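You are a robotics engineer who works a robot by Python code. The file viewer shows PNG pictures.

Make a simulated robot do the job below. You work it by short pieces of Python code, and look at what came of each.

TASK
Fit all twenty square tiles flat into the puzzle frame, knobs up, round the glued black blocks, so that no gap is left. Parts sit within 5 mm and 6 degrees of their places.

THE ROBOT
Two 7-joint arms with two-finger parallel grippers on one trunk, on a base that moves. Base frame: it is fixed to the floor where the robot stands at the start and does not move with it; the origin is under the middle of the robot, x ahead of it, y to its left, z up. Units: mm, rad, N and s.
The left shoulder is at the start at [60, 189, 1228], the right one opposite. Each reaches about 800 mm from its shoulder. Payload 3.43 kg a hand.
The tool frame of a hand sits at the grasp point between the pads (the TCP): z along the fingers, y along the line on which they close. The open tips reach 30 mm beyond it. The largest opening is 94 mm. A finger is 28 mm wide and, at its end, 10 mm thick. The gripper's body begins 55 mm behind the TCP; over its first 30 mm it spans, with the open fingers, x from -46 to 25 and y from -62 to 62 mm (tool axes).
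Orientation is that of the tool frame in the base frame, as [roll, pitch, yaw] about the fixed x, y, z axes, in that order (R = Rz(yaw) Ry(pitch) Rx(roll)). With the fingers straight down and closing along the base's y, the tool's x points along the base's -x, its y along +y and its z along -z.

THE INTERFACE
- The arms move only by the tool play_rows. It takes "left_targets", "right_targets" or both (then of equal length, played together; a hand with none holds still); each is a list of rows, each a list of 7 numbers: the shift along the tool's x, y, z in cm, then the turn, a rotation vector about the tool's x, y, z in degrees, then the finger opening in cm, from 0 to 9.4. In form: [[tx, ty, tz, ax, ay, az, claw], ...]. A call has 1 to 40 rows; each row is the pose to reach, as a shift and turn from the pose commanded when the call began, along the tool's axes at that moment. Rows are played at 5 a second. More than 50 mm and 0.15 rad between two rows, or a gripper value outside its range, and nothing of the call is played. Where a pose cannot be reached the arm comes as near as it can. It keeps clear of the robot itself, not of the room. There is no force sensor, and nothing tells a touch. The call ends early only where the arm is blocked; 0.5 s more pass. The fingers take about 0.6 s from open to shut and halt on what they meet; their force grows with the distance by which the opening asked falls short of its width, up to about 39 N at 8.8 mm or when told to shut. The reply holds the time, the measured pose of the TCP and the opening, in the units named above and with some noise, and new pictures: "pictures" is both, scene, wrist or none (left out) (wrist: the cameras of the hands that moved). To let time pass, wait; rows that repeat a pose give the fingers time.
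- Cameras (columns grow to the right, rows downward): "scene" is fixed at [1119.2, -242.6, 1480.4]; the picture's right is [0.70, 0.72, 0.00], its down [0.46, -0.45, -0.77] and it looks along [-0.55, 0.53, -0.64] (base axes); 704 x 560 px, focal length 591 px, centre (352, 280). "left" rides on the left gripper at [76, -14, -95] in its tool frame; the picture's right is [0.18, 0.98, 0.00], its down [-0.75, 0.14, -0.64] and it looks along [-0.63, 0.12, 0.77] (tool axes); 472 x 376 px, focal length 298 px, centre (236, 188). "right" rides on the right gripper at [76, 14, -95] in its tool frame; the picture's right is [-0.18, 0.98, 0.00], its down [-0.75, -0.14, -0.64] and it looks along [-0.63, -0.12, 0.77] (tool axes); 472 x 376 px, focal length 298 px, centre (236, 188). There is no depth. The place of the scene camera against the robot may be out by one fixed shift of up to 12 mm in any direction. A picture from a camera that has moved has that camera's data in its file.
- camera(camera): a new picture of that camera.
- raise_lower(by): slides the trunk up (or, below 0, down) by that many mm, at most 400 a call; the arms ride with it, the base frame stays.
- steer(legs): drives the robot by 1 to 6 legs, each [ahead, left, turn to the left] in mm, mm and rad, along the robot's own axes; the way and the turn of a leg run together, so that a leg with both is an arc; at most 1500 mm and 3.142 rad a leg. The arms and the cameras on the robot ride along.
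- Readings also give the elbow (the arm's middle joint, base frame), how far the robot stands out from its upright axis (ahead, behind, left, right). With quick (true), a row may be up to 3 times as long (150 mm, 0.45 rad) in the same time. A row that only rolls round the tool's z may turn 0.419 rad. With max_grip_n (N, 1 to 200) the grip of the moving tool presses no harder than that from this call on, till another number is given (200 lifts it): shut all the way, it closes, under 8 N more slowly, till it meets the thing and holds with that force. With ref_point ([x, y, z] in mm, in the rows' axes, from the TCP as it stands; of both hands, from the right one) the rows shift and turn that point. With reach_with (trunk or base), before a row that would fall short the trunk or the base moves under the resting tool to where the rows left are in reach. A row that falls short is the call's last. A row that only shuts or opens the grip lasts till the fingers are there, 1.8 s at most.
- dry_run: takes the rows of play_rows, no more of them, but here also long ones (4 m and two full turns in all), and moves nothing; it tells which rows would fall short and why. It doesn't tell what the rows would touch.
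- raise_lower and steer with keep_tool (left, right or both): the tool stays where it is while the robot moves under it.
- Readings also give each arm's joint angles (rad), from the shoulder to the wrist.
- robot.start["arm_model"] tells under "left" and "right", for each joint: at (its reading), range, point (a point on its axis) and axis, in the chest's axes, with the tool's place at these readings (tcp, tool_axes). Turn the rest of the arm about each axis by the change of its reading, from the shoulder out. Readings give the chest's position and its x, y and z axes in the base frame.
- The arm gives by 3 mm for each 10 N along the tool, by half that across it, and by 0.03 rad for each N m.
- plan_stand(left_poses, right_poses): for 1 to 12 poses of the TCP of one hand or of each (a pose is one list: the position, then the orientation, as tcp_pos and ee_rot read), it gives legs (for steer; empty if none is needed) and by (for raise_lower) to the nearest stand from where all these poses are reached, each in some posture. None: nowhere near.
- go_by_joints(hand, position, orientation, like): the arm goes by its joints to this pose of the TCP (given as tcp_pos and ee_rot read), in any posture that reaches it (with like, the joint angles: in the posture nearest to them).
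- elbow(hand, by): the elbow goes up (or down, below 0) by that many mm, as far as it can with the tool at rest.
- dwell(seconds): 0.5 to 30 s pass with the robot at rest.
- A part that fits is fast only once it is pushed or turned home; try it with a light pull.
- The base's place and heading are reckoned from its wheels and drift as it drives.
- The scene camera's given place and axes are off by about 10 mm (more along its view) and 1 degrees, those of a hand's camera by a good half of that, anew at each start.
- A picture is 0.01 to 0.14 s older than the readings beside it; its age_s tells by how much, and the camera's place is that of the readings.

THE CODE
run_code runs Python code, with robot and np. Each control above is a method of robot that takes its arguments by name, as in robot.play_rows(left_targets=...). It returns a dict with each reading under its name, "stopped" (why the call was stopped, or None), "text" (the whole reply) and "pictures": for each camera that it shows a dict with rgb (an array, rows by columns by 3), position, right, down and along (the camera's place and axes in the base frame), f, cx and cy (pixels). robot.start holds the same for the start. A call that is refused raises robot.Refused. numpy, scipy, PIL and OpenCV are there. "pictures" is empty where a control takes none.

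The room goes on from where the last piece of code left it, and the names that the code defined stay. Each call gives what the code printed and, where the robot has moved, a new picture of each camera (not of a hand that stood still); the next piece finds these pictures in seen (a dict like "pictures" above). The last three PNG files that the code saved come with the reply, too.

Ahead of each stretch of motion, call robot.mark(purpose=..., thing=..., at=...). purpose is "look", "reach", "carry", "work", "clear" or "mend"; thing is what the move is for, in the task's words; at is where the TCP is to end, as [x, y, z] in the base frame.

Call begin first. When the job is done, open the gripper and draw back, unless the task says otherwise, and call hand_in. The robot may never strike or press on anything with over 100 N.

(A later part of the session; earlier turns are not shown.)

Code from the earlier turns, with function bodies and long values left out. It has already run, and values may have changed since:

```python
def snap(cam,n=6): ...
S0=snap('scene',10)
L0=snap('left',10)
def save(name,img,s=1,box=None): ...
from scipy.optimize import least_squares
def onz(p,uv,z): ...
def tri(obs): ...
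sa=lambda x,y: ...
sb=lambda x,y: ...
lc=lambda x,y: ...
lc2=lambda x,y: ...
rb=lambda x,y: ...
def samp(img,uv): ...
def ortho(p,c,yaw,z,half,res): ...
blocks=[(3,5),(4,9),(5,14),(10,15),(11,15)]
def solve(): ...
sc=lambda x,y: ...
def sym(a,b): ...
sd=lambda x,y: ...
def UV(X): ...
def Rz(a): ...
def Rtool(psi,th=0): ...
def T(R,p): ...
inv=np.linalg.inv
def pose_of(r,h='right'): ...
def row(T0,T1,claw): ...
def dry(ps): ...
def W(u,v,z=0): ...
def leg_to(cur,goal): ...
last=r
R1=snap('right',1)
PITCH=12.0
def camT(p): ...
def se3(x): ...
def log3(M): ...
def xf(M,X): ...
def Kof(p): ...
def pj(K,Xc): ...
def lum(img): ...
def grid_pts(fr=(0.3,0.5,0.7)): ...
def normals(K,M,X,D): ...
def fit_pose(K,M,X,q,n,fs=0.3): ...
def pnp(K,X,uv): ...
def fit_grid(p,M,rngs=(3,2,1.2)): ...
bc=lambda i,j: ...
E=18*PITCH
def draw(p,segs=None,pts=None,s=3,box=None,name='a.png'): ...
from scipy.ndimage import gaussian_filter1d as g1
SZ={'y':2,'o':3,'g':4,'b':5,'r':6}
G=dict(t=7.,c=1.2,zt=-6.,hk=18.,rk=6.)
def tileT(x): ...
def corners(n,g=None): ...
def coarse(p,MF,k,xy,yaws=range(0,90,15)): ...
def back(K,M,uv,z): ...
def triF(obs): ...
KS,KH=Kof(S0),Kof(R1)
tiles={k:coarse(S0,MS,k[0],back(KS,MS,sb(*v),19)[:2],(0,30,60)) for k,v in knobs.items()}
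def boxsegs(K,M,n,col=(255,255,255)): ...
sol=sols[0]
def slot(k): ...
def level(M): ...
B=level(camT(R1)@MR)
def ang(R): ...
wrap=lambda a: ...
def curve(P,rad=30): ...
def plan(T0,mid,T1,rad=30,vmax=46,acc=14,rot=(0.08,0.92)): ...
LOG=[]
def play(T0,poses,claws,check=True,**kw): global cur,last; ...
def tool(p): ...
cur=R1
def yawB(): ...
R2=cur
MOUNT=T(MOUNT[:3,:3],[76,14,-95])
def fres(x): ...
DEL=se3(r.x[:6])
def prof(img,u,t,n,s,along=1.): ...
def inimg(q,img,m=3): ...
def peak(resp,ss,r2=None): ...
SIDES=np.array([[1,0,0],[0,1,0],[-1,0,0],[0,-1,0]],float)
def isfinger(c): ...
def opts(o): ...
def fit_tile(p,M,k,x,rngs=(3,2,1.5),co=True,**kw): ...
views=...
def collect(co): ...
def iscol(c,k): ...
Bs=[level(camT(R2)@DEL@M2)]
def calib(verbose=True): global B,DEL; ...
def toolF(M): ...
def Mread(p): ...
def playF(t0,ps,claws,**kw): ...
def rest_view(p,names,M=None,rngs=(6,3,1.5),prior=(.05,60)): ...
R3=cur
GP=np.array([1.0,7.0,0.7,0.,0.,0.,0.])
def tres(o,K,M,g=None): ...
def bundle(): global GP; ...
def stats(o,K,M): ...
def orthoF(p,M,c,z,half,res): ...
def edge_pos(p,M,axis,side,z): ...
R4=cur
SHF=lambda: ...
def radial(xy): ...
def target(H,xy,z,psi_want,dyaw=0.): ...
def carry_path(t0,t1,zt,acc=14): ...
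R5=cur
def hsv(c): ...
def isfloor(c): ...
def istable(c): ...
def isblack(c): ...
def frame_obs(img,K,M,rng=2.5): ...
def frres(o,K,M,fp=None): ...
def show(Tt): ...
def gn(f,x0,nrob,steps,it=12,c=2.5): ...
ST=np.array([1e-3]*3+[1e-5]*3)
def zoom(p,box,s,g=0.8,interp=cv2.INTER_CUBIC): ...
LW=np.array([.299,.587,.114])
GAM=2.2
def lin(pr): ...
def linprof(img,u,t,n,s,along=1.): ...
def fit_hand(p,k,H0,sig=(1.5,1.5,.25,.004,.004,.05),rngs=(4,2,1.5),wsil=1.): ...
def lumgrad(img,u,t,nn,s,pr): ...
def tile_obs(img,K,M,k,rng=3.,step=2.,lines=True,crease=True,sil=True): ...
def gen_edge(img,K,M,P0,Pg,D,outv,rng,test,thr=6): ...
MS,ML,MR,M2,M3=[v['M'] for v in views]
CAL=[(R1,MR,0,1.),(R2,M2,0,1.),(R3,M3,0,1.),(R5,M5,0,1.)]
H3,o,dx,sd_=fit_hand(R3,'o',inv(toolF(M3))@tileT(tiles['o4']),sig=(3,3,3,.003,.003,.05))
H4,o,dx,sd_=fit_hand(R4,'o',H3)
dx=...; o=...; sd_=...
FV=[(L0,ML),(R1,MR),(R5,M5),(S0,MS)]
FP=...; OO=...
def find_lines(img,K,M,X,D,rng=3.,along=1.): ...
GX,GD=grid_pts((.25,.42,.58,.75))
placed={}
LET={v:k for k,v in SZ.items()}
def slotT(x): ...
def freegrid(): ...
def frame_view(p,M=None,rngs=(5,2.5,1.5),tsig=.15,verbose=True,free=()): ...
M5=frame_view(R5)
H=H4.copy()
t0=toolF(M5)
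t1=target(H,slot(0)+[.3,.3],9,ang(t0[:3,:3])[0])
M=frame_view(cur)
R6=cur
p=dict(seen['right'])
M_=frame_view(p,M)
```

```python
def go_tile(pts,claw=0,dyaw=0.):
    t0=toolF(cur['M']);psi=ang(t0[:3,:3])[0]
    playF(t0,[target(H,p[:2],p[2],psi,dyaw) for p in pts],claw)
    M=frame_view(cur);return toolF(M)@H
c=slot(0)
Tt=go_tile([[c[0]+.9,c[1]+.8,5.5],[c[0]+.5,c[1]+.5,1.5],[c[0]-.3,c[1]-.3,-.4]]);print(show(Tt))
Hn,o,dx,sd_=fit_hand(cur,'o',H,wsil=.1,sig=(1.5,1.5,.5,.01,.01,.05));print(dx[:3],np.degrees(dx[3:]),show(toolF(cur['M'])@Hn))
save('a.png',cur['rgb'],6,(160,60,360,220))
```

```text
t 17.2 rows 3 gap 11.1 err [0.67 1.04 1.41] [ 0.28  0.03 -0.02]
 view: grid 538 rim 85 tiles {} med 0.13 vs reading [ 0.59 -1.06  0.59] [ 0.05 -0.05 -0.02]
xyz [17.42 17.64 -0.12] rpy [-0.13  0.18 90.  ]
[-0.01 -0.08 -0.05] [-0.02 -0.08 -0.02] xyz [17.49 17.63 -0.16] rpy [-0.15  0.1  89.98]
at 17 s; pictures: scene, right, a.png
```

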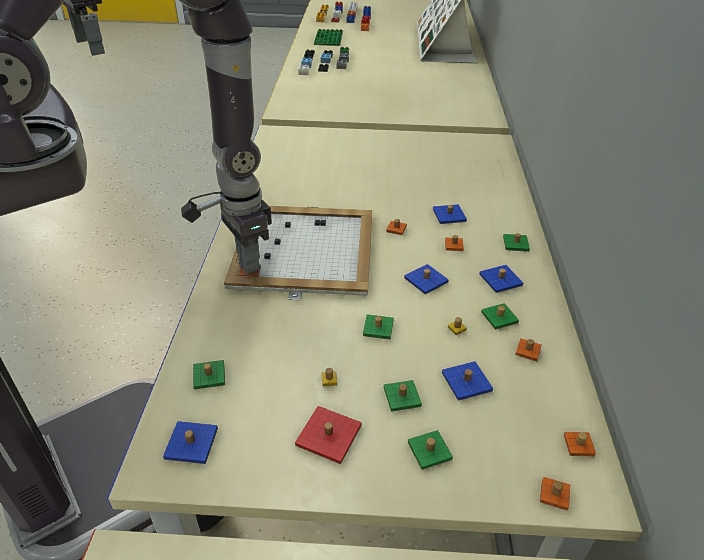

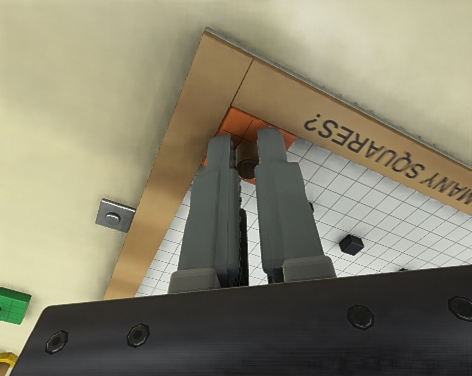

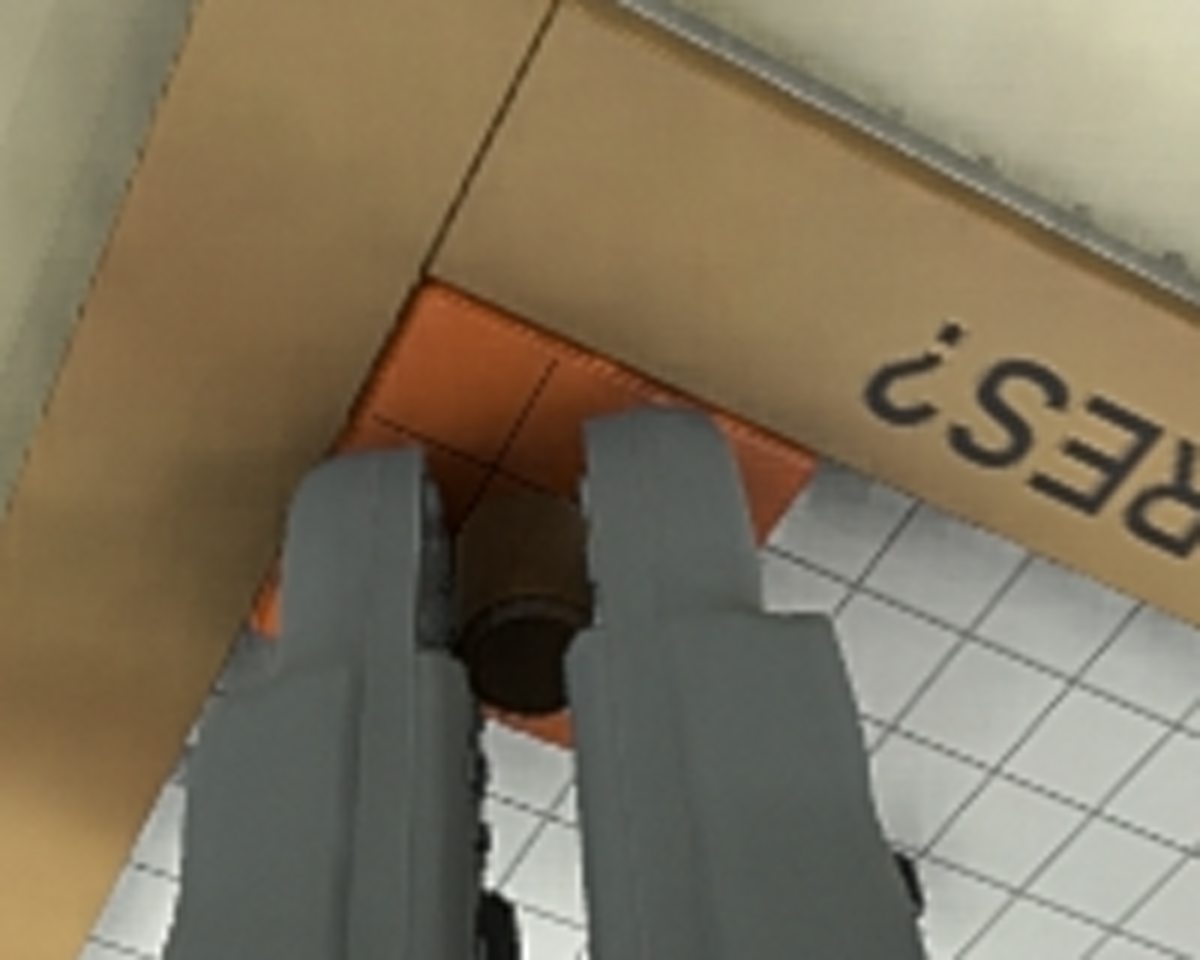

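```python
loose=set(tiles)-{'o4'}
def locate(p,M=None,rngs=(6,3,1.5),tsig=.25,lsig=1.2,verbose=True,free=(),skip=(),psig=1.3):
    M0=Mread(p);M=M0 if M is None else M;X0,D0=freegrid();img=p['rgb']
    pri={k:np.array(v,float) for k,v in placed.items()};pri.update({k:tiles[k].copy() for k in loose if k not in skip});tl={k:v.copy() for k,v in pri.items()}
    TT=lambda k,x:tileT(x) if isinstance(k,str) else slotT(x)
    for rg in rngs:
        px=KH[0]*PITCH/max(xf(M,[E/2,E/2,0])[2],100)
        X,q,n=find_lines(img,KH,M,X0,D0,min(rg,4,max(1.5,px/4)))
        FO=frame_obs(img,KH,M,min(rg,4));FO=[o for k,o in FO.items() if k!='bfoot'];FO=np.vstack(FO) if FO else np.zeros((0,22))
        TO={}
        for k,x in tl.items():
            Xc=xf(M@TT(k,x),[0,0,8.]);u=pj(KH,Xc)
            if Xc[2]<40 or not(-80<u[0]<552 and -80<u[1]<320): continue
            if isinstance(k,str): o=tile_obs(img,KH,M@TT(k,x),k[0],rg,lines=rg<5)
            else: o=tile_obs(img,KH,M@TT(k,x),LET[sol[k][2]],min(rg,4),sil=False)
            if len(o)>=8: TO[k]=o
        ks=list(TO)
        def f(y):
            Mx=se3(y[:6])@M;e=log3(Mx@inv(M0))
            R=[((pj(KH,xf(Mx,X))-q)*n).sum(1)/.25,frres(FO,KH,Mx)/.35]+[tres(TO[k],KH,Mx@TT(k,tl[k]+y[6+3*i:9+3*i]))/.3 for i,k in enumerate(ks)]
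            R+=[e[:3]/psig,e[3:]/.0012]+[(tl[k]+y[6+3*i:9+3*i]-pri[k])/(np.array([1,1,.025])*(2. if k in free else lsig if isinstance(k,str) else tsig)) for i,k in enumerate(ks)]
            return np.concatenate(R)
        nr=len(X)+len(FO)+sum(len(o) for o in TO.values())
        y,sd_=gn(f,np.zeros(6+3*len(ks)),nr,np.r_[ST,np.tile([1e-3,1e-3,1e-5],len(ks))],it=6,c=2. if rg<3 else 4.)
        rms=np.median(np.abs(f(y)[:nr]));M=se3(y[:6])@M
        for i,k in enumerate(ks): tl[k]=tl[k]+y[6+3*i:9+3*i]
    e=log3(M@inv(M0))
    if verbose: print(' view: grid',len(X),'rim',len(FO),'tiles',{k:len(o) for k,o in TO.items()},'med',round(rms,2),'vs reading',e[:3],np.degrees(e[3:]),'sd',sd_[:3])
    p['M']=M;p['dbg']=[(q,(255,0,0)),(FO[:,3:5],(0,255,0))]+[(o[:,9:11],(0,255,255)) for o in TO.values()];p['tl']={k:tl[k] for k in ks}
    return M
w90=lambda a:(a+np.pi/4)%(np.pi/2)-np.pi/4
fl=lambda v:[float(x) for x in v]
NAME={'y':'yellow tile','o':'orange tile','g':'green tile','b':'blue tile','r':'red tile'}
def grasp_pose(name,k,th=0.,psi=None,up=0.):
    x=tiles[name];r1=radial(x)[0];r2=radial(slot(k))[0];m=w90(r2-(r1-x[2]))
    if psi is None: psi=r1+m/2
    R=Rtool(psi,th)
    # lowest fingertip corner 3 mm over the tile; knob axis through the pad
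    tipz=G['zt']+G['t']+3.+14*np.sin(abs(th));h=np.array([np.cos(psi),np.sin(psi),0])
    tip=np.array([x[0],x[1],tipz+up])+h*(5*np.tan(th))
    return T(R,tip-30*R[:,2])
def release_reach(name,k,th=0.,psi=None,up=0.,opn=26,zt=100):
    t0=toolF(cur['M']);t1=grasp_pose(name,k,th,psi,up)
    print('grasp heading',np.degrees(ang(t1[:3,:3])),'radial',np.degrees(radial(tiles[name])[0]),radial(tiles[name])[1])
    ps=carry_path(t0,t1,zt)
    A=tool(cur)@inv(t0);rows=[fl(row(t0,p,30)) for p in ps];t=robot.dry_run(right_targets=rows)['text']
    if 'every row is in reach' not in t: raise RuntimeError(t)
    robot.mark(purpose='clear',thing=NAME[LET[sol[lastslot][2]]],at=fl(xf(B,t0[:3,3])))
    playF(t0,[t0],opn,check=False)
    M=locate(cur,M=inv(t0@MOUNT@DEL),free=(lastslot,),rngs=(3,2,1.5));CAL.append((cur,M,len(Bs)-1,1.))
    if lastslot in cur['tl']: placed[lastslot]=cur['tl'][lastslot]
    print(' released',lastslot,'off',placed[lastslot][:2]-slot(lastslot),np.degrees(placed[lastslot][2]).round(2))
    global REL;REL=cur
    t0=toolF(M);ps=carry_path(t0,t1,zt)
    robot.mark(purpose='reach',thing=NAME[name[0]],at=fl(xf(B,grasp_pose(name,k,th,psi)[:3,3])))
    playF(t0,ps,[opn]*2+[32]*(len(ps)-2),check=False)
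    return look_tile(name,k,th,psi)
def look_tile(name,k,th=0.,psi=None):
    M=locate(cur,free=(name,),rngs=(8,4,2,1.5))
    for kk,v in cur['tl'].items():
        if isinstance(kk,str): tiles[kk]=v
    t0=toolF(M);t1=grasp_pose(name,k,th,ang(t0[:3,:3])[0]);e=log3(inv(t0)@t1)
    print(' to grasp (tool axes)',e[:3],np.degrees(e[3:]));return e
def setplaced(k,Tt): 
    global lastslot
    placed[k]=np.array([Tt[0,3],Tt[1,3],w90(np.arctan2(Tt[1,0],Tt[0,0]))]);lastslot=k
setplaced(0,Tt)
release_reach('b5',5)
draw(cur,pts=cur['dbg'],s=2.5)
```

```text
grasp heading [-52.28   0.  ] radial -43.15478485691709 304.2826338671006
t 17.9 rows 1 gap 26.0 err [-0.18 -0.36 -0.42] [-0.    0.06  0.01]
 view: grid 537 rim 56 tiles {0: 28, 'g3': 73} med 0.15 vs reading [ 0.51 -1.04  0.54] [ 0.06 -0.04 -0.02] sd [0.07 0.08 0.06]
 released 0 off [-0.54 -0.73] -0.04
t 22.9 rows 20 gap 31.9 err [0.7  0.23 0.99] [-0.31  0.19 -0.02]
 view: grid 0 rim 0 tiles {'r1': 31, 'b5': 217} med 0.22 vs reading [-0.22 -0.78 -0.57] [ 0.04 -0.03 -0.04] sd [0.83 0.64 0.53]
 to grasp (tool axes) [ 0.36  0.25 -1.61] [ 0.29 -0.11  0.  ]
at 23 s; pictures: scene, right, a.png
```

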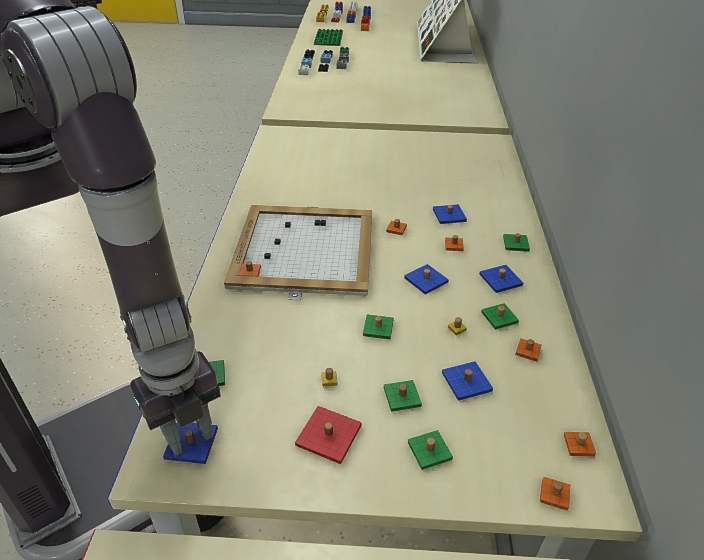

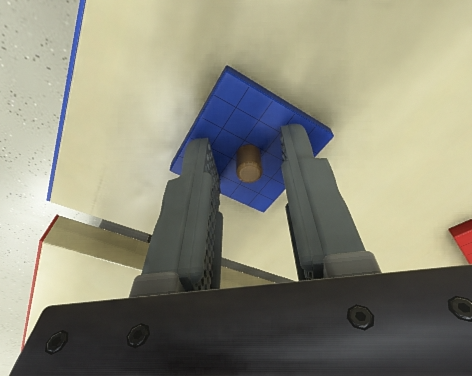

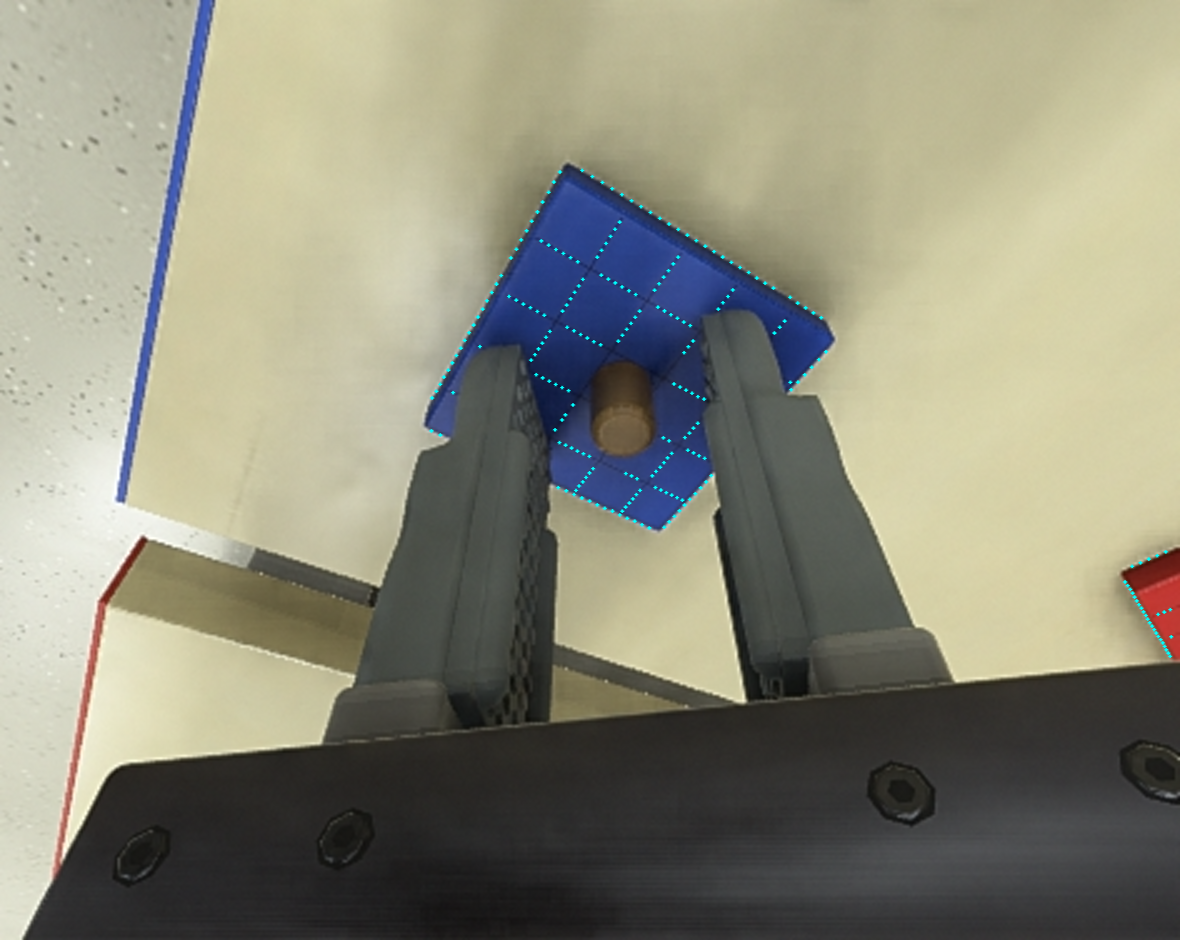

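```python
def grip(name):
    global H,held
    t0=toolF(cur['M']);Hp=inv(t0)@tileT(tiles[name]);Mp=cur['M']
    playF(t0,[t0],0,check=False,max_grip_n=20)
    loose.discard(name);held=name
    Hp2=Hp.copy();Hp2[1,3]=-0.13
    H,o,dx,sd_=fit_hand(cur,name[0],Hp2,sig=(1.,.4,.3,.004,.004,.06))
    print(' in hand',H[:3,3],'moved',dx[:3],np.degrees(dx[3:]),stats(o,KH,inv(MOUNT@DEL)@H))
    cur['M']=Mp;cur['ho']=o
    assert 9<last['right_finger_gap']<13
def carry(k,off=(0,0),z=12,psi=None,zt=100,mid=None):
    t0=toolF(cur['M']);t1=target(H,slot(k)+off,z,radial(slot(k))[0] if psi is None else psi)
    print('place heading',np.degrees(ang(t1[:3,:3])),'radial',np.degrees(radial(slot(k))[0]),radial(slot(k))[1])
    robot.mark(purpose='carry',thing=NAME[held[0]],at=fl(xf(B,t1[:3,3]-[0,0,z])))
    playF(t0,carry_path(t0,t1,zt),0)
    return where(k,True)
def where(k,cal=False):
    M=locate(cur)
    if cal: CAL.append((cur,M,len(Bs)-1,1.))
    Hn,o,dx,sd_=fit_hand(cur,held[0],H,wsil=.15,sig=(.7,.3,.3,.01,.005,.03),rngs=(2.5,1.5))
    cur['H']=Hn;cur['ho']=o;Tt=toolF(M)@H;Tn=toolF(M)@Hn;cur['Tt']=Tn
    def d(Tt):
        zz=Tt[:3,2];return 'off %s z %.2f yaw %.2f tilt %s'%((Tt[:2,3]-slot(k)).round(2),Tt[2,3],np.degrees(w90(np.arctan2(Tt[1,0],Tt[0,0]))),np.degrees(zz[:2]).round(2))
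    print(' TILE',d(Tt),'| refit',d(Tn),'lines',int((o[:,13]==3).sum()));return Tn
grip('b5')
carry(5,(1.5,0.))
draw(cur,pts=cur['dbg']+opts(cur['ho']),s=3,box=(0,0,472,300))
```

```text
t 24.3 rows 1 gap 10.8 err [-0.77 -0.95  0.6 ] [ 0.04  0.09 -0.05]
 in hand [ 0.07 -0.12 39.21] moved [ 0.15 -0.15  0.36] [-0.02 -0.06  0.16] [(0, 90, -0.03, 0.06), (2, 36, -0.06, 0.06), (3, 111, -0.01, 0.14)]
place heading [40.79 -0.16] radial 32.02093497822535 332.61799834894214
t 29.3 rows 20 gap 10.8 err [-0.52 -0.65 -0.21] [ 0.12  0.13 -0.07]
 view: grid 932 rim 150 tiles {0: 46} med 0.13 vs reading [-1.19 -0.37 -0.88] [ 0.02  0.01 -0.11] sd [0.05 0.05 0.02]
 TILE off [1.01 0.88] z 11.26 yaw 0.04 tilt [0.19 0.06] | refit off [1.13 1.01] z 10.97 yaw 0.12 tilt [ 0.21 -0.1 ] lines 109
at 29 s; pictures: scene, right, a.png
```

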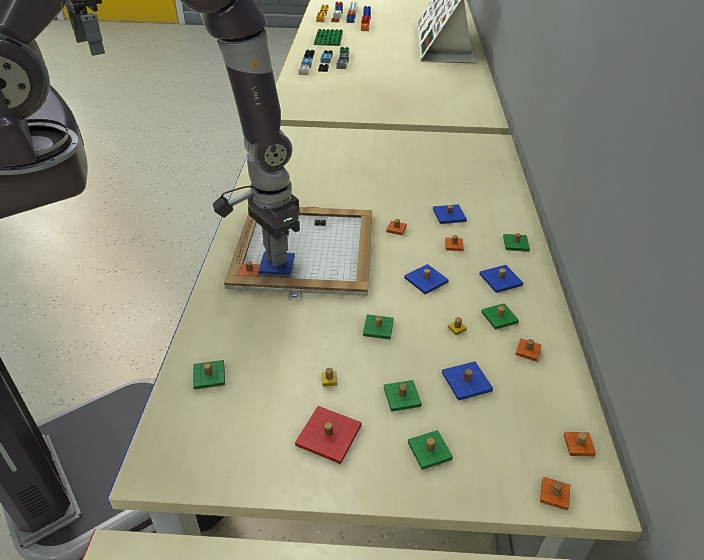

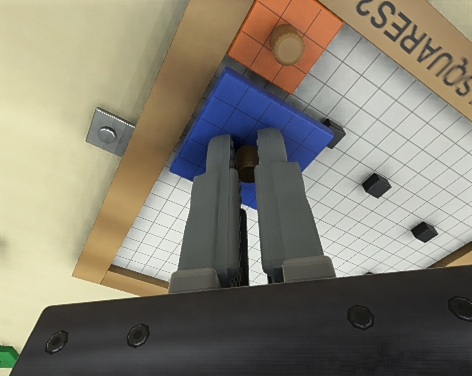

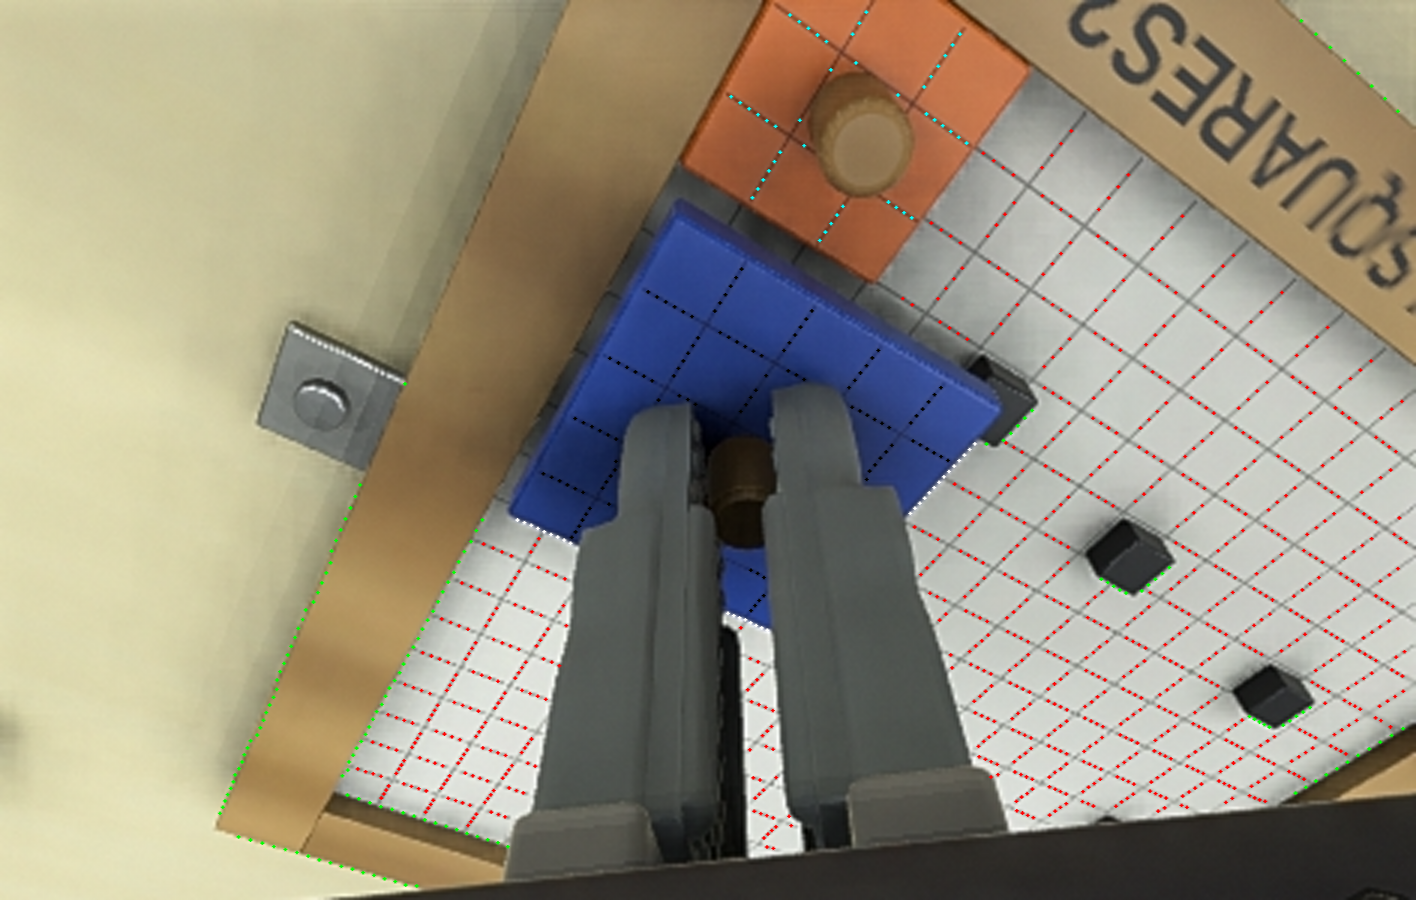

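```python
def go_tile(k,pts,claw=0,dyaw=0.,useH=None):
    t0=toolF(cur['M']);psi=ang(t0[:3,:3])[0];c=slot(k);Hh=cur['H'] if useH is None else useH
    playF(t0,[target(Hh,c+p[:2],p[2],psi,dyaw) for p in np.array(pts,float)],claw,check=False)
    print(' aim',pts[-1]);return where(k)
Tt=go_tile(5,[[1,0,10],[1,0,8.5],[1,0,5]])
if Tt[2,3]<6.2:
    Tt=go_tile(5,[[.4,-.2,2],[-.7,-.5,0]])
save('a.png',cur['rgb'],4,(110,30,410,260))
```

```text
t 30.4 rows 3 gap 10.8 err [-0.46 -0.4   2.04] [ 0.01 -0.23  0.08]
 aim [1, 0, 5]
 view: grid 876 rim 149 tiles {0: 47} med 0.12 vs reading [-1.32 -1.05  0.68] [-0.01 -0.03  0.11] sd [0.04 0.05 0.02]
 TILE off [ 1.06 -0.2 ] z 4.82 yaw 0.04 tilt [-0.24  0.13] | refit off [ 1.17 -0.08] z 4.55 yaw 0.11 tilt [-0.21 -0.01] lines 110
t 31.1 rows 2 gap 10.8 err [ 0.73  0.12 -1.11] [ 0.15  0.17 -0.11]
 aim [-0.7, -0.5, 0]
 view: grid 820 rim 151 tiles {0: 49} med 0.12 vs reading [-1.29 -0.89 -0.53] [-0.04 -0.1  -0.14] sd [0.05 0.05 0.02]
 TILE off [-1.05 -0.63] z 0.34 yaw -0.12 tilt [0.13 0.19] | refit off [-0.91 -0.47] z 0.01 yaw -0.02 tilt [ 0.12 -0.01] lines 110
at 31 s; pictures: scene, right, a.png
```

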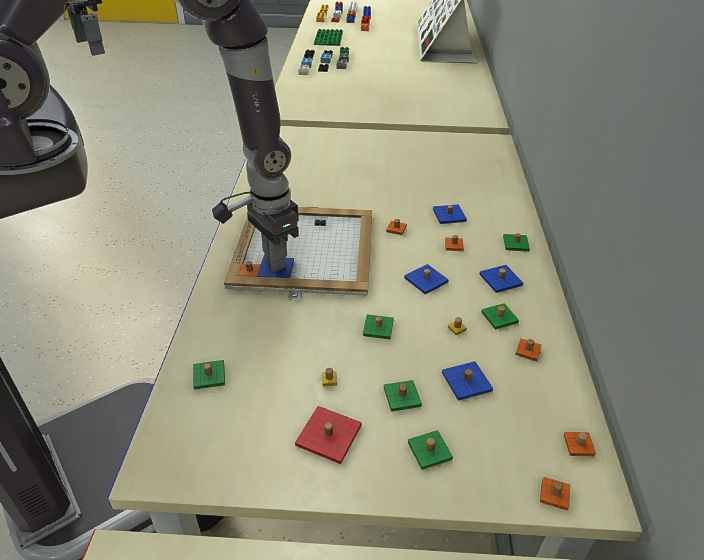

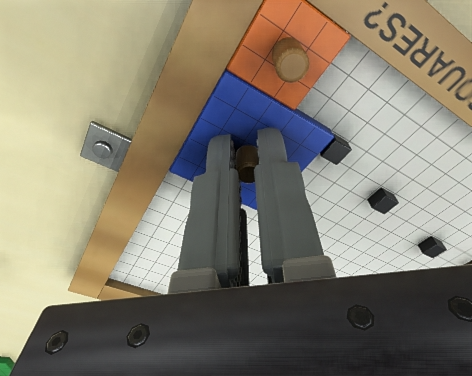

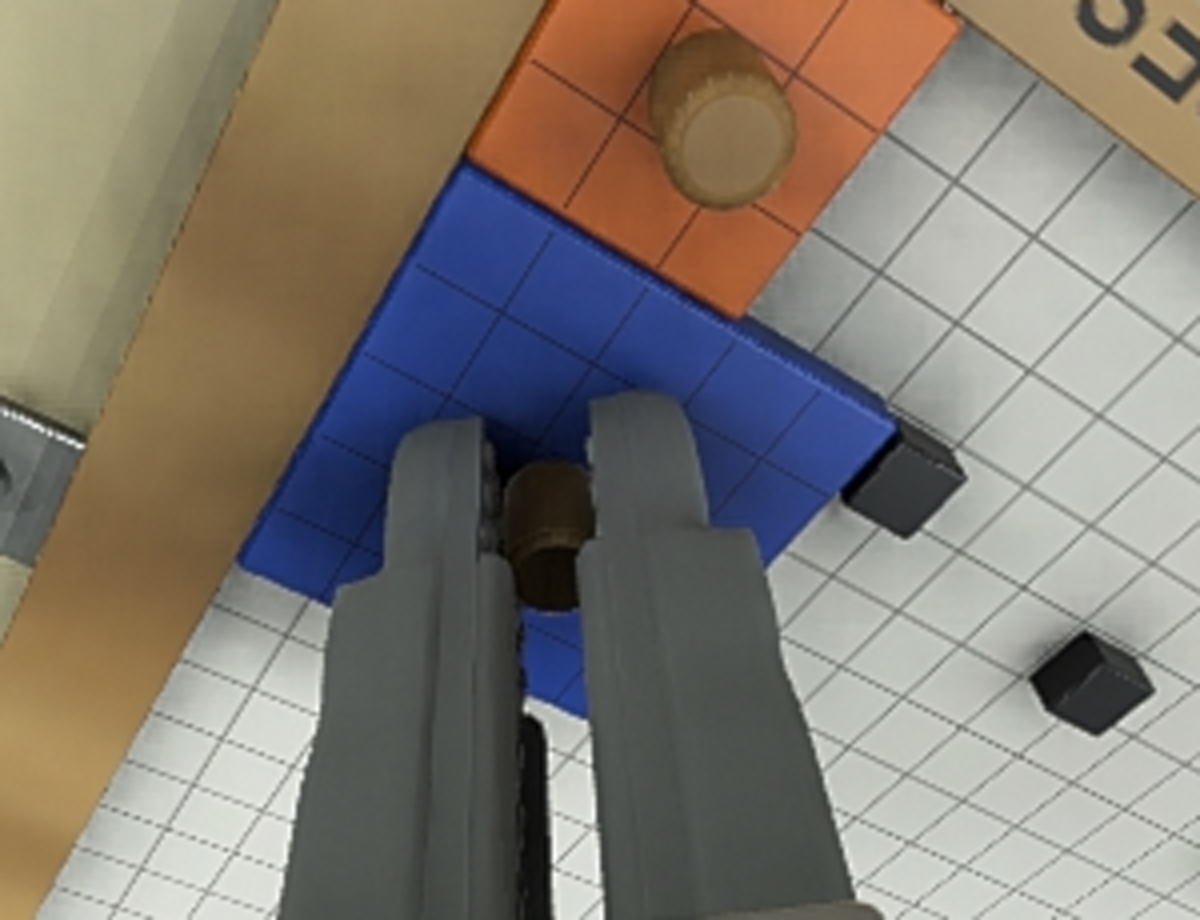

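```python
def release_reach(name,k,th=0.,psi=None,up=1.,opn=26,zt=100,shift=None,stop=False):
    global REL
    t0=toolF(cur['M'])
    if not stop:
        t1=grasp_pose(name,k,th,psi,up)
        print('grasp heading',np.degrees(ang(t1[:3,:3])),'radial',np.degrees(radial(tiles[name])[0]),radial(tiles[name])[1])
        t=robot.dry_run(right_targets=[fl(row(t0,p,30)) for p in carry_path(t0,t1,zt)])['text']
        if 'every row is in reach' not in t: raise RuntimeError(t)
    robot.mark(purpose='clear',thing=NAME[LET[sol[lastslot][2]]],at=fl(xf(B,t0[:3,3])))
    if shift is None: ta=t0;playF(t0,[t0],opn,check=False)
    else:
        ta=t0.copy();ta[:2,3]+=shift;placed[lastslot][:2]+=shift;playF(t0,[ta,ta,ta],[0,0,opn],check=False)
    M=locate(cur,M=inv(ta@MOUNT@DEL),free=(lastslot,),rngs=(3,2,1.5));CAL.append((cur,M,len(Bs)-1,1.))
    if lastslot in cur['tl']: placed[lastslot]=cur['tl'][lastslot]
    print(' released',lastslot,'off',placed[lastslot][:2]-slot(lastslot),np.degrees(placed[lastslot][2]).round(2))
    REL=cur
    if stop: return
    return reach(name,k,th,psi,up,opn,zt)
def reach(name,k,th=0.,psi=None,up=1.,opn=26,zt=100):
    t0=toolF(cur['M']);t1=grasp_pose(name,k,th,psi,up);ps=carry_path(t0,t1,zt)
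    robot.mark(purpose='reach',thing=NAME[name[0]],at=fl(xf(B,grasp_pose(name,k,th,psi)[:3,3])))
    playF(t0,ps,[opn]*2+[32]*(len(ps)-2))
    return look_tile(name,k,th,psi)
setplaced(5,Tt)
release_reach('g4',2,shift=np.array([1.2,0]))
draw(cur,pts=cur['dbg'],s=2.)
```

```text
grasp heading [-25.86   0.  ] radial -21.381546926228207 232.52345264573316
t 32.0 rows 3 gap 25.8 err [ 0.66  0.34 -0.4 ] [ 0.02  0.07 -0.03]
 view: grid 750 rim 125 tiles {0: 49, 5: 115} med 0.13 vs reading [-1.29 -0.61 -0.63] [-0.01 -0.1  -0.11] sd [0.05 0.06 0.03]
 released 5 off [-0.92 -0.67] -0.02
t 35.6 rows 16 gap 31.8 err [0.65 0.23 1.6 ] [-0.21  0.1   0.14]
 view: grid 0 rim 0 tiles {'g4': 127} med 0.33 vs reading [-0.02 -0.53  0.57] [-0.03  0.02  0.02] sd [1.09 0.85 0.71]
 to grasp (tool axes) [0.33 1.3  0.67] [ 0.12 -0.01  0.  ]
at 36 s; pictures: scene, right, a.png
```

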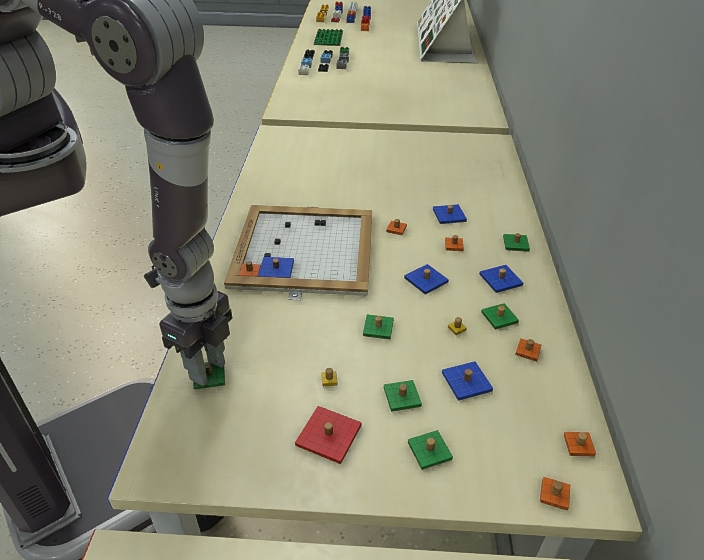

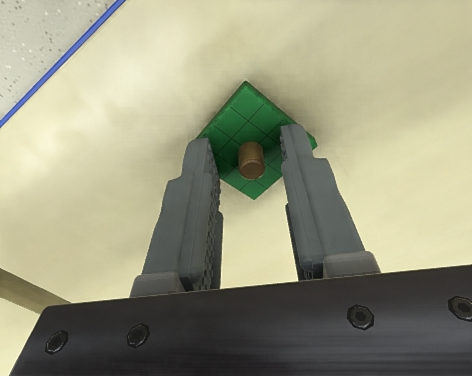

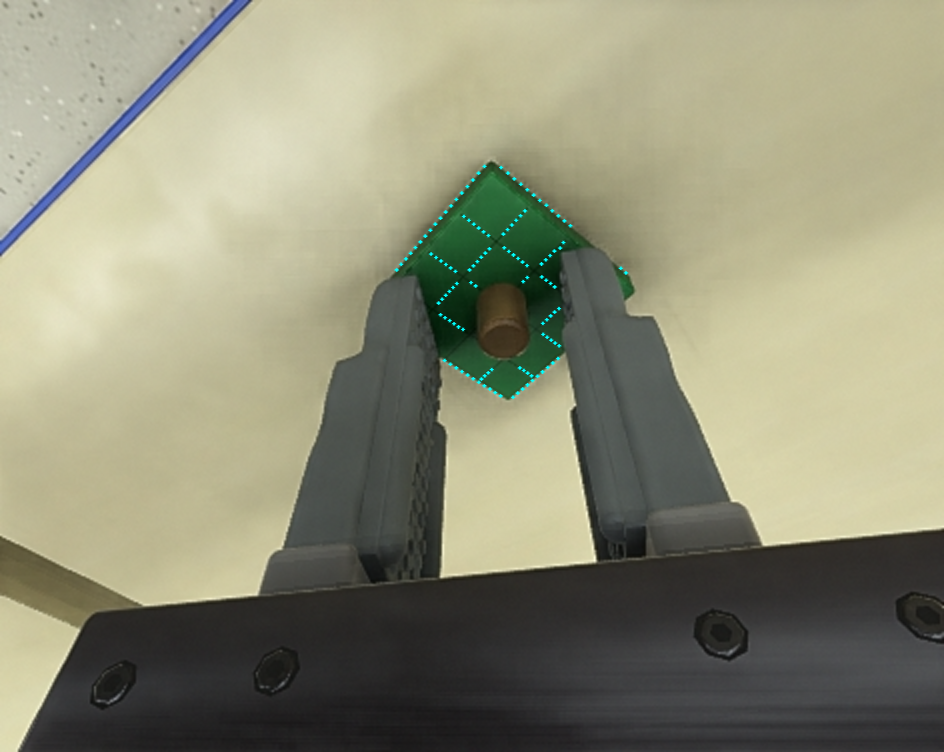

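```python
def limits(k):
    i,j,s=sol[k];lo=np.array([-9.,-9.]);hi=np.array([9.,9.]);a=np.array([i,j]);items=[(np.array(b),1,np.zeros(2),0) for b in blocks]
    items+=[(np.array(sol[m][:2]),sol[m][2],placed[m][:2]-slot(m),placed[m][2]) for m in placed if m!=k]
    for ax in (0,1):
        o=1-ax
        if a[ax]==0: lo[ax]=-.8
        if a[ax]+s==18: hi[ax]=.8
        for b,t,off,yw in items:
            l,h=max(a[o],b[o]),min(a[o]+s,b[o]+t)
            if h>l:
                ends=off[ax]+(np.array([l,h])-(b[o]+t/2))*12*yw*(-1 if ax==0 else 1)
                if b[ax]+t==a[ax]: lo[ax]=max(lo[ax],ends.max()-.8)
                if b[ax]==a[ax]+s: hi[ax]=min(hi[ax],ends.min()+.8)
    return lo,hi
def entry(k):
    lo,hi=limits(k);e=np.where(hi>8,np.where(lo<-8,0,lo+2.),np.where(lo<-8,hi-2.,(lo+hi)/2));print('slot',k,'lo',lo,'hi',hi,'entry',e);return e
def insert(k,final,zin=5.):
    e=entry(k);z=cur['Tt'][2,3]
    Tt=go_tile(k,[[*e,max(z-1,9.5)],[*e,8.5],[*e,zin]])
    if Tt[2,3]<zin+1.1 and abs(Tt[2,2])>np.cos(np.radians(1.5)):
        f=np.array(final,float);Tt=go_tile(k,[[*((e+f)/2),2.2],[*f,0]])
        if Tt[2,3]<1: setplaced(k,Tt);print('SEATED')
    else: print('NOT IN')
    return Tt
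grip('g4')
carry(7,entry(7))
Tt=insert(7,(0.2,-0.3))
draw(cur,pts=opts(cur['ho']),s=4,box=(110,30,410,260))
```

```text
t 37.0 rows 1 gap 10.9 err [-0.5  -0.07  0.48] [0.02 0.14 0.1 ]
 in hand [ 0.87 -0.11 41.73] moved [-0.4   0.37  0.12] [ 0.01 -0.14 -0.44] [(0, 69, 0.0, 0.09), (2, 24, -0.06, 0.15), (3, 46, 0.04, 0.13)]
slot 7 lo [-0.8  -1.46] hi [9.  0.8] entry [ 1.2  -0.33]
place heading [49.91 -0.11] radial 38.49052550568413 368.58365749904624
t 40.8 rows 17 gap 10.9 err [ 0.27  0.65 -1.15] [0.09 0.04 0.12]
 view: grid 1217 rim 207 tiles {5: 189, 'b2': 100} med 0.15 vs reading [-1.51  0.52 -0.64] [-0.12  0.02  0.02] sd [0.03 0.04 0.01]
 TILE off [0.4 0.4] z 11.09 yaw -0.22 tilt [0.12 0.13] | refit off [0.48 0.31] z 10.98 yaw -0.35 tilt [0.05 0.22] lines 46
slot 7 lo [-0.8  -1.46] hi [9.  0.8] entry [ 1.2  -0.33]
t 41.6 rows 3 gap 10.9 err [-1.2   0.68  0.49] [ 0.15  0.41 -0.07]
 aim [np.float64(1.2), np.float64(-0.33130255214390714), 5.0]
 view: grid 1210 rim 184 tiles {5: 188, 'b2': 97} med 0.15 vs reading [-0.93  0.94 -0.16] [ 0.01 -0.06  0.03] sd [0.03 0.04 0.01]
 TILE off [1.24 0.3 ] z 4.91 yaw 0.27 tilt [0.15 0.2 ] | refit off [1.32 0.22] z 4.78 yaw 0.13 tilt [0.17 0.28] lines 46
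t 42.5 rows 2 gap 10.9 err [-0.04  1.01  0.9 ] [ 0.07 -0.3  -0.18]
 aim [np.float64(0.2), np.float64(-0.3), 0]
 view: grid 1207 rim 173 tiles {5: 194, 'b2': 100} med 0.15 vs reading [ 0.18 -0.14  0.76] [ 0.08 -0.    0.01] sd [0.03 0.03 0.01]
 TILE off [ 0.67 -0.09] z 0.72 yaw 0.26 tilt [-0.33 -0.28] | refit off [ 0.75 -0.16] z 0.57 yaw 0.14 tilt [-0.32 -0.23] lines 46
SEATED
at 42 s; pictures: scene, right, a.png
```

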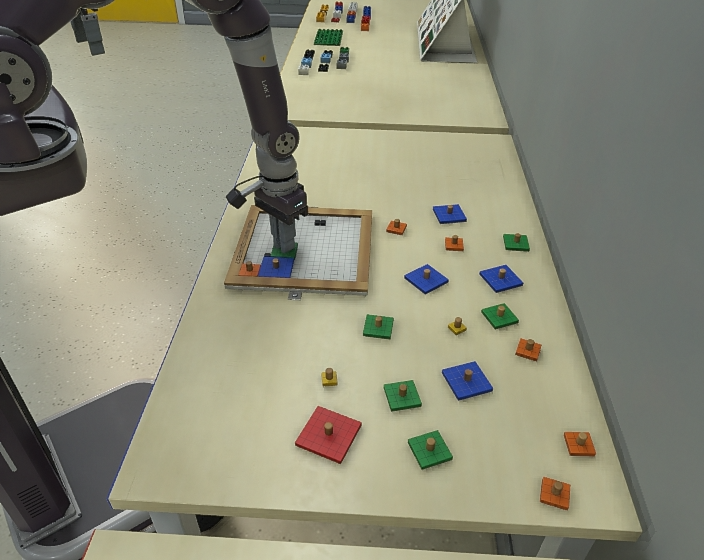

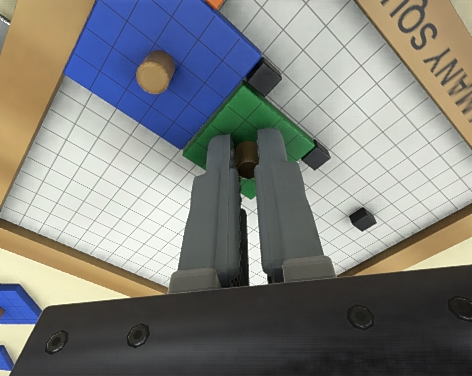

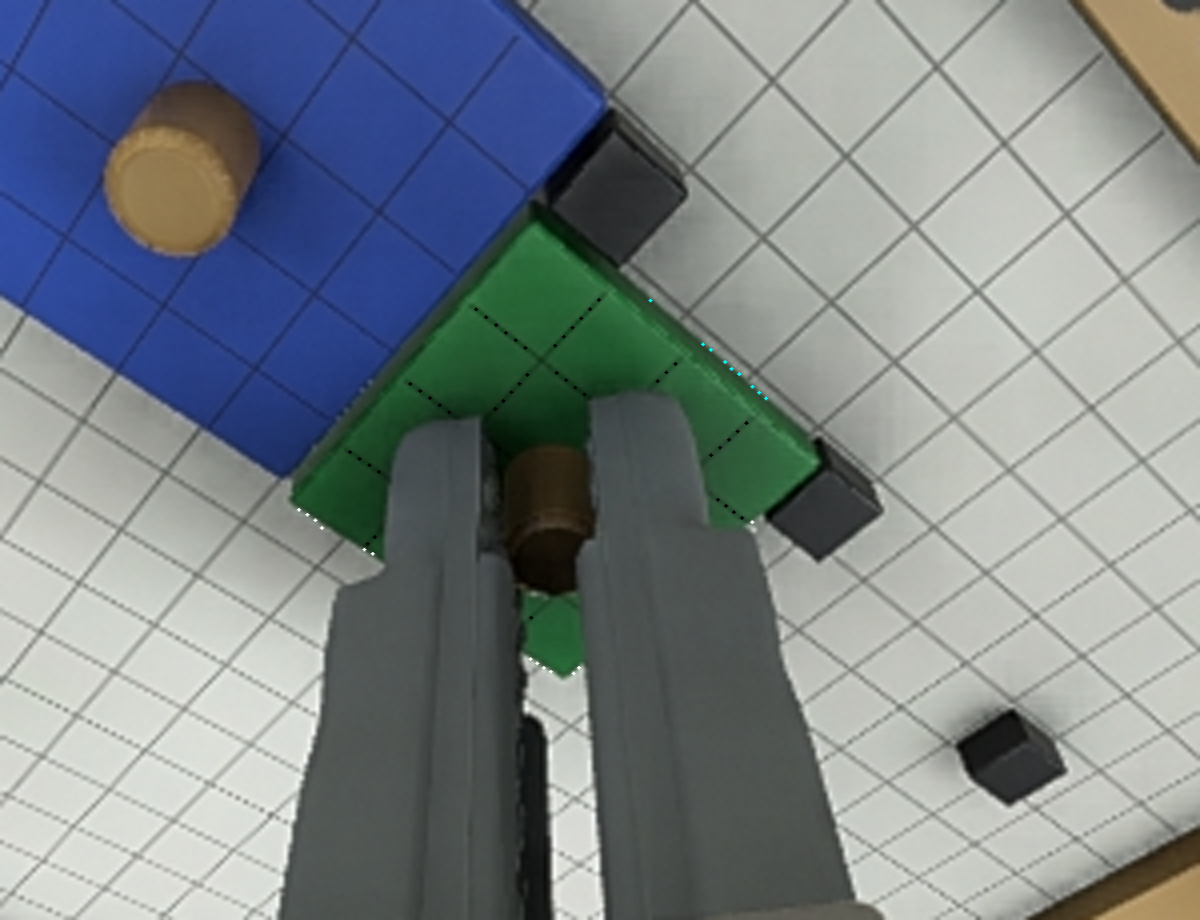

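```python
release_reach(None,None,stop=True)
calib()
hdF=last['robot x, y, heading'][2]-yawB();print('heading in F',np.degrees(hdF),'shoulder',SHF())
SB=np.array([-10,-165.]);dS=np.r_[SB-SHF()[:2],0]
t0=toolF(cur['M'])
def test(xy,th,dpsi=0,dz=0):
    d=np.array(xy[:2])-SB;a=np.arctan2(d[1],d[0]);R=Rtool(a+dpsi,np.radians(th))
    p=np.r_[xy[:2],4+14*np.sin(np.radians(th))+dz]-30*R[:,2]-dS
    mid=T(Rtool(a),np.r_[SHF()[:2]+350*np.array([np.cos(a),np.sin(a)]),120])
    return '%.0f %.0f th%d: '%(np.linalg.norm(d),np.degrees(a-hdF),th)+robot.dry_run(right_targets=[fl(row(t0,mid,30)),fl(row(t0,T(R,p),30))])['text'][:230]
for k in (1,2,10,11): print(k,test(slot(k),0),'|',test(slot(k),0,0,60))
for n_,th in [('o2',0),('o3',0),('b3',0),('b3',8),('o6',8),('o5',12),('b1',12),('g1',20),('y2',0)]: print(n_,test(tiles[n_],th),'|',test(tiles[n_],th,0,70))
```

```text
t 43.0 rows 1 gap 25.7 err [-0.29 -0.36  0.07] [ 0.03  0.06 -0.  ]
 view: grid 1171 rim 152 tiles {5: 192, 7: 63, 'b2': 97} med 0.15 vs reading [ 0.21 -0.11  0.7 ] [ 0.09 -0.01  0.01] sd [0.03 0.03 0.01]
 released 7 off [ 1.14 -0.5 ] 0.08
DEL [-6.72 -5.58  0.58] [ 0.16  0.49 -0.67] cam [ 81.08   8.12 -90.97] B [388.73 191.96 787.36] 41.54411963122706 finger 0.8445989466111428
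   [ 0.16 -0.05 -0.41] [-0.02  0.02  0.04]
   [0.25 0.88 1.12] [0.01 0.06 0.02]
   [ 0.81 -0.6  -0.45] [ 0.04  0.02 -0.09]
   [ 0.84 -0.93 -0.13] [ 0.12  0.01 -0.01]
   [-0.24 -1.1  -1.04] [-0.03 -0.13  0.01]
   [-0.58  0.53  0.69] [-0.04  0.08  0.02]
heading in F 39.758591497836754 shoulder [-218.   -143.78  438.27]
1 221 43 th0: every row is in reach | 221 43 th0: every row is in reach
2 263 43 th0: every row is in reach | 263 43 th0: every row is in reach
10 238 15 th0: every row is in reach | 238 15 th0: every row is in reach
11 281 23 th0: every row is in reach | 281 23 th0: every row is in reach
o2 518 -3 th0: every row is in reach | 518 -3 th0: every row is in reach
o3 518 -37 th0: every row is in reach | 518 -37 th0: every row is in reach
b3 538 -17 th0: every row is in reach | 538 -17 th0: every row is in reach
b3 538 -17 th8: every row is in reach | 538 -17 th8: every row is in reach
o6 559 -64 th8: every row is in reach | 559 -64 th8: every row is in reach
o5 579 -55 th12: every row is in reach | 579 -55 th12: every row is in reach
b1 589 5 th12: every row is in reach | 589 5 th12: every row is in reach
g1 632 -9 th20: every row is in reach | 632 -9 th20: every row is in reach
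y2 206 -57 th0: every row is in reach | 206 -57 th0: every row is in reach
at 43 s; pictures: scene, right
```

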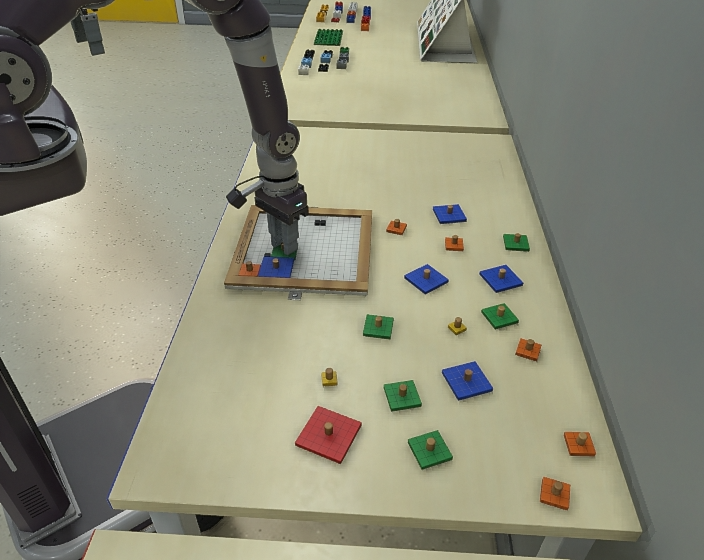

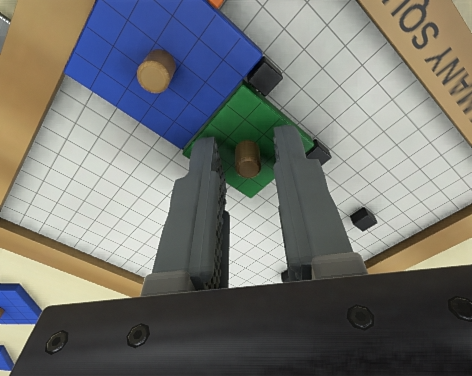

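```python
t0=toolF(cur['M'])
t1=T(Rtool(np.radians(56)),[72,150,118])
robot.mark(purpose='reach',thing='orange tile',at=fl(xf(B,[*tiles['o1'][:2],33])))
playF(t0,plan(t0,[[*t0[:2,3],100]],t1,rad=[(45,35)]),26)
M=locate(cur);CAL.append((cur,M,0,1.))
dW=B[:3,:3]@dS;hd=last['robot x, y, heading'][2];lg=Rz(-hd)@dW;print(lg)
last=robot.steer(legs=[[float(lg[0]),float(lg[1]),0.]]);print(last['text'])
cur=snap('right',1);cur['read']=last;LOG.append(cur)
Mr=Mread(cur)
draw(cur,segs=sum([boxsegs(KH,Mr@tileT(tiles[k]),SZ[k[0]]) for k in ['o1','o2','b1','b2']],[])+[(*pj(KH,xf(Mr,[[E,80,7],[E,E,7]])),(255,0,0)),(*pj(KH,xf(Mr,[[150,E,7],[E,E,7]])),(255,0,0))],s=2.5)
```

```text
t 44.7 rows 6 gap 25.7 err [ 0.5  -1.54  1.27] [-0.28 -0.18  0.21]
 view: grid 1416 rim 236 tiles {7: 85, 'o2': 74, 'o1': 76, 'b1': 36, 'g1': 49} med 0.19 vs reading [-1.01 -0.25  1.1 ] [-0.01 -0.01  0.2 ] sd [0.06 0.06 0.03]
[ 146.33 -149.34    0.  ]
clock: 46.7
left_tcp_pos: [-82.5, 418.5, 1056.0]
left_ee_rot: [-3.141, -0.002, -1.726]
left_finger_gap: 93.9
left_joint angles: [0.75, 0.379, 0.305, 1.906, 0.0, 0.553, -0.75]
left_elbow: [15.0, 273.5, 1475.2]
right_tcp_pos: [513.5, 476.5, 904.3]
right_ee_rot: [3.135, 0.002, -1.445]
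right_finger_gap: 25.7
right_joint angles: [-0.094, 0.763, 0.565, 1.403, 0.012, 0.405, -0.199]
right_elbow: [508.0, 334.2, 1346.9]
trunk travel left (down, up): [-798.0, 192.0]
robot x, y, heading: [291.2, 32.7, 1.419]
stands out: [521.0, 260.0, 495.0, 265.0]
chest position: [294.3, 36.0, 1225.8]
chest axes: [[0.1543, 0.988, -0.0026], [-0.988, 0.1543, -0.0001], [0.0003, 0.0026, 1.0]]
at 47 s; pictures: scene, right, left, a.png
```

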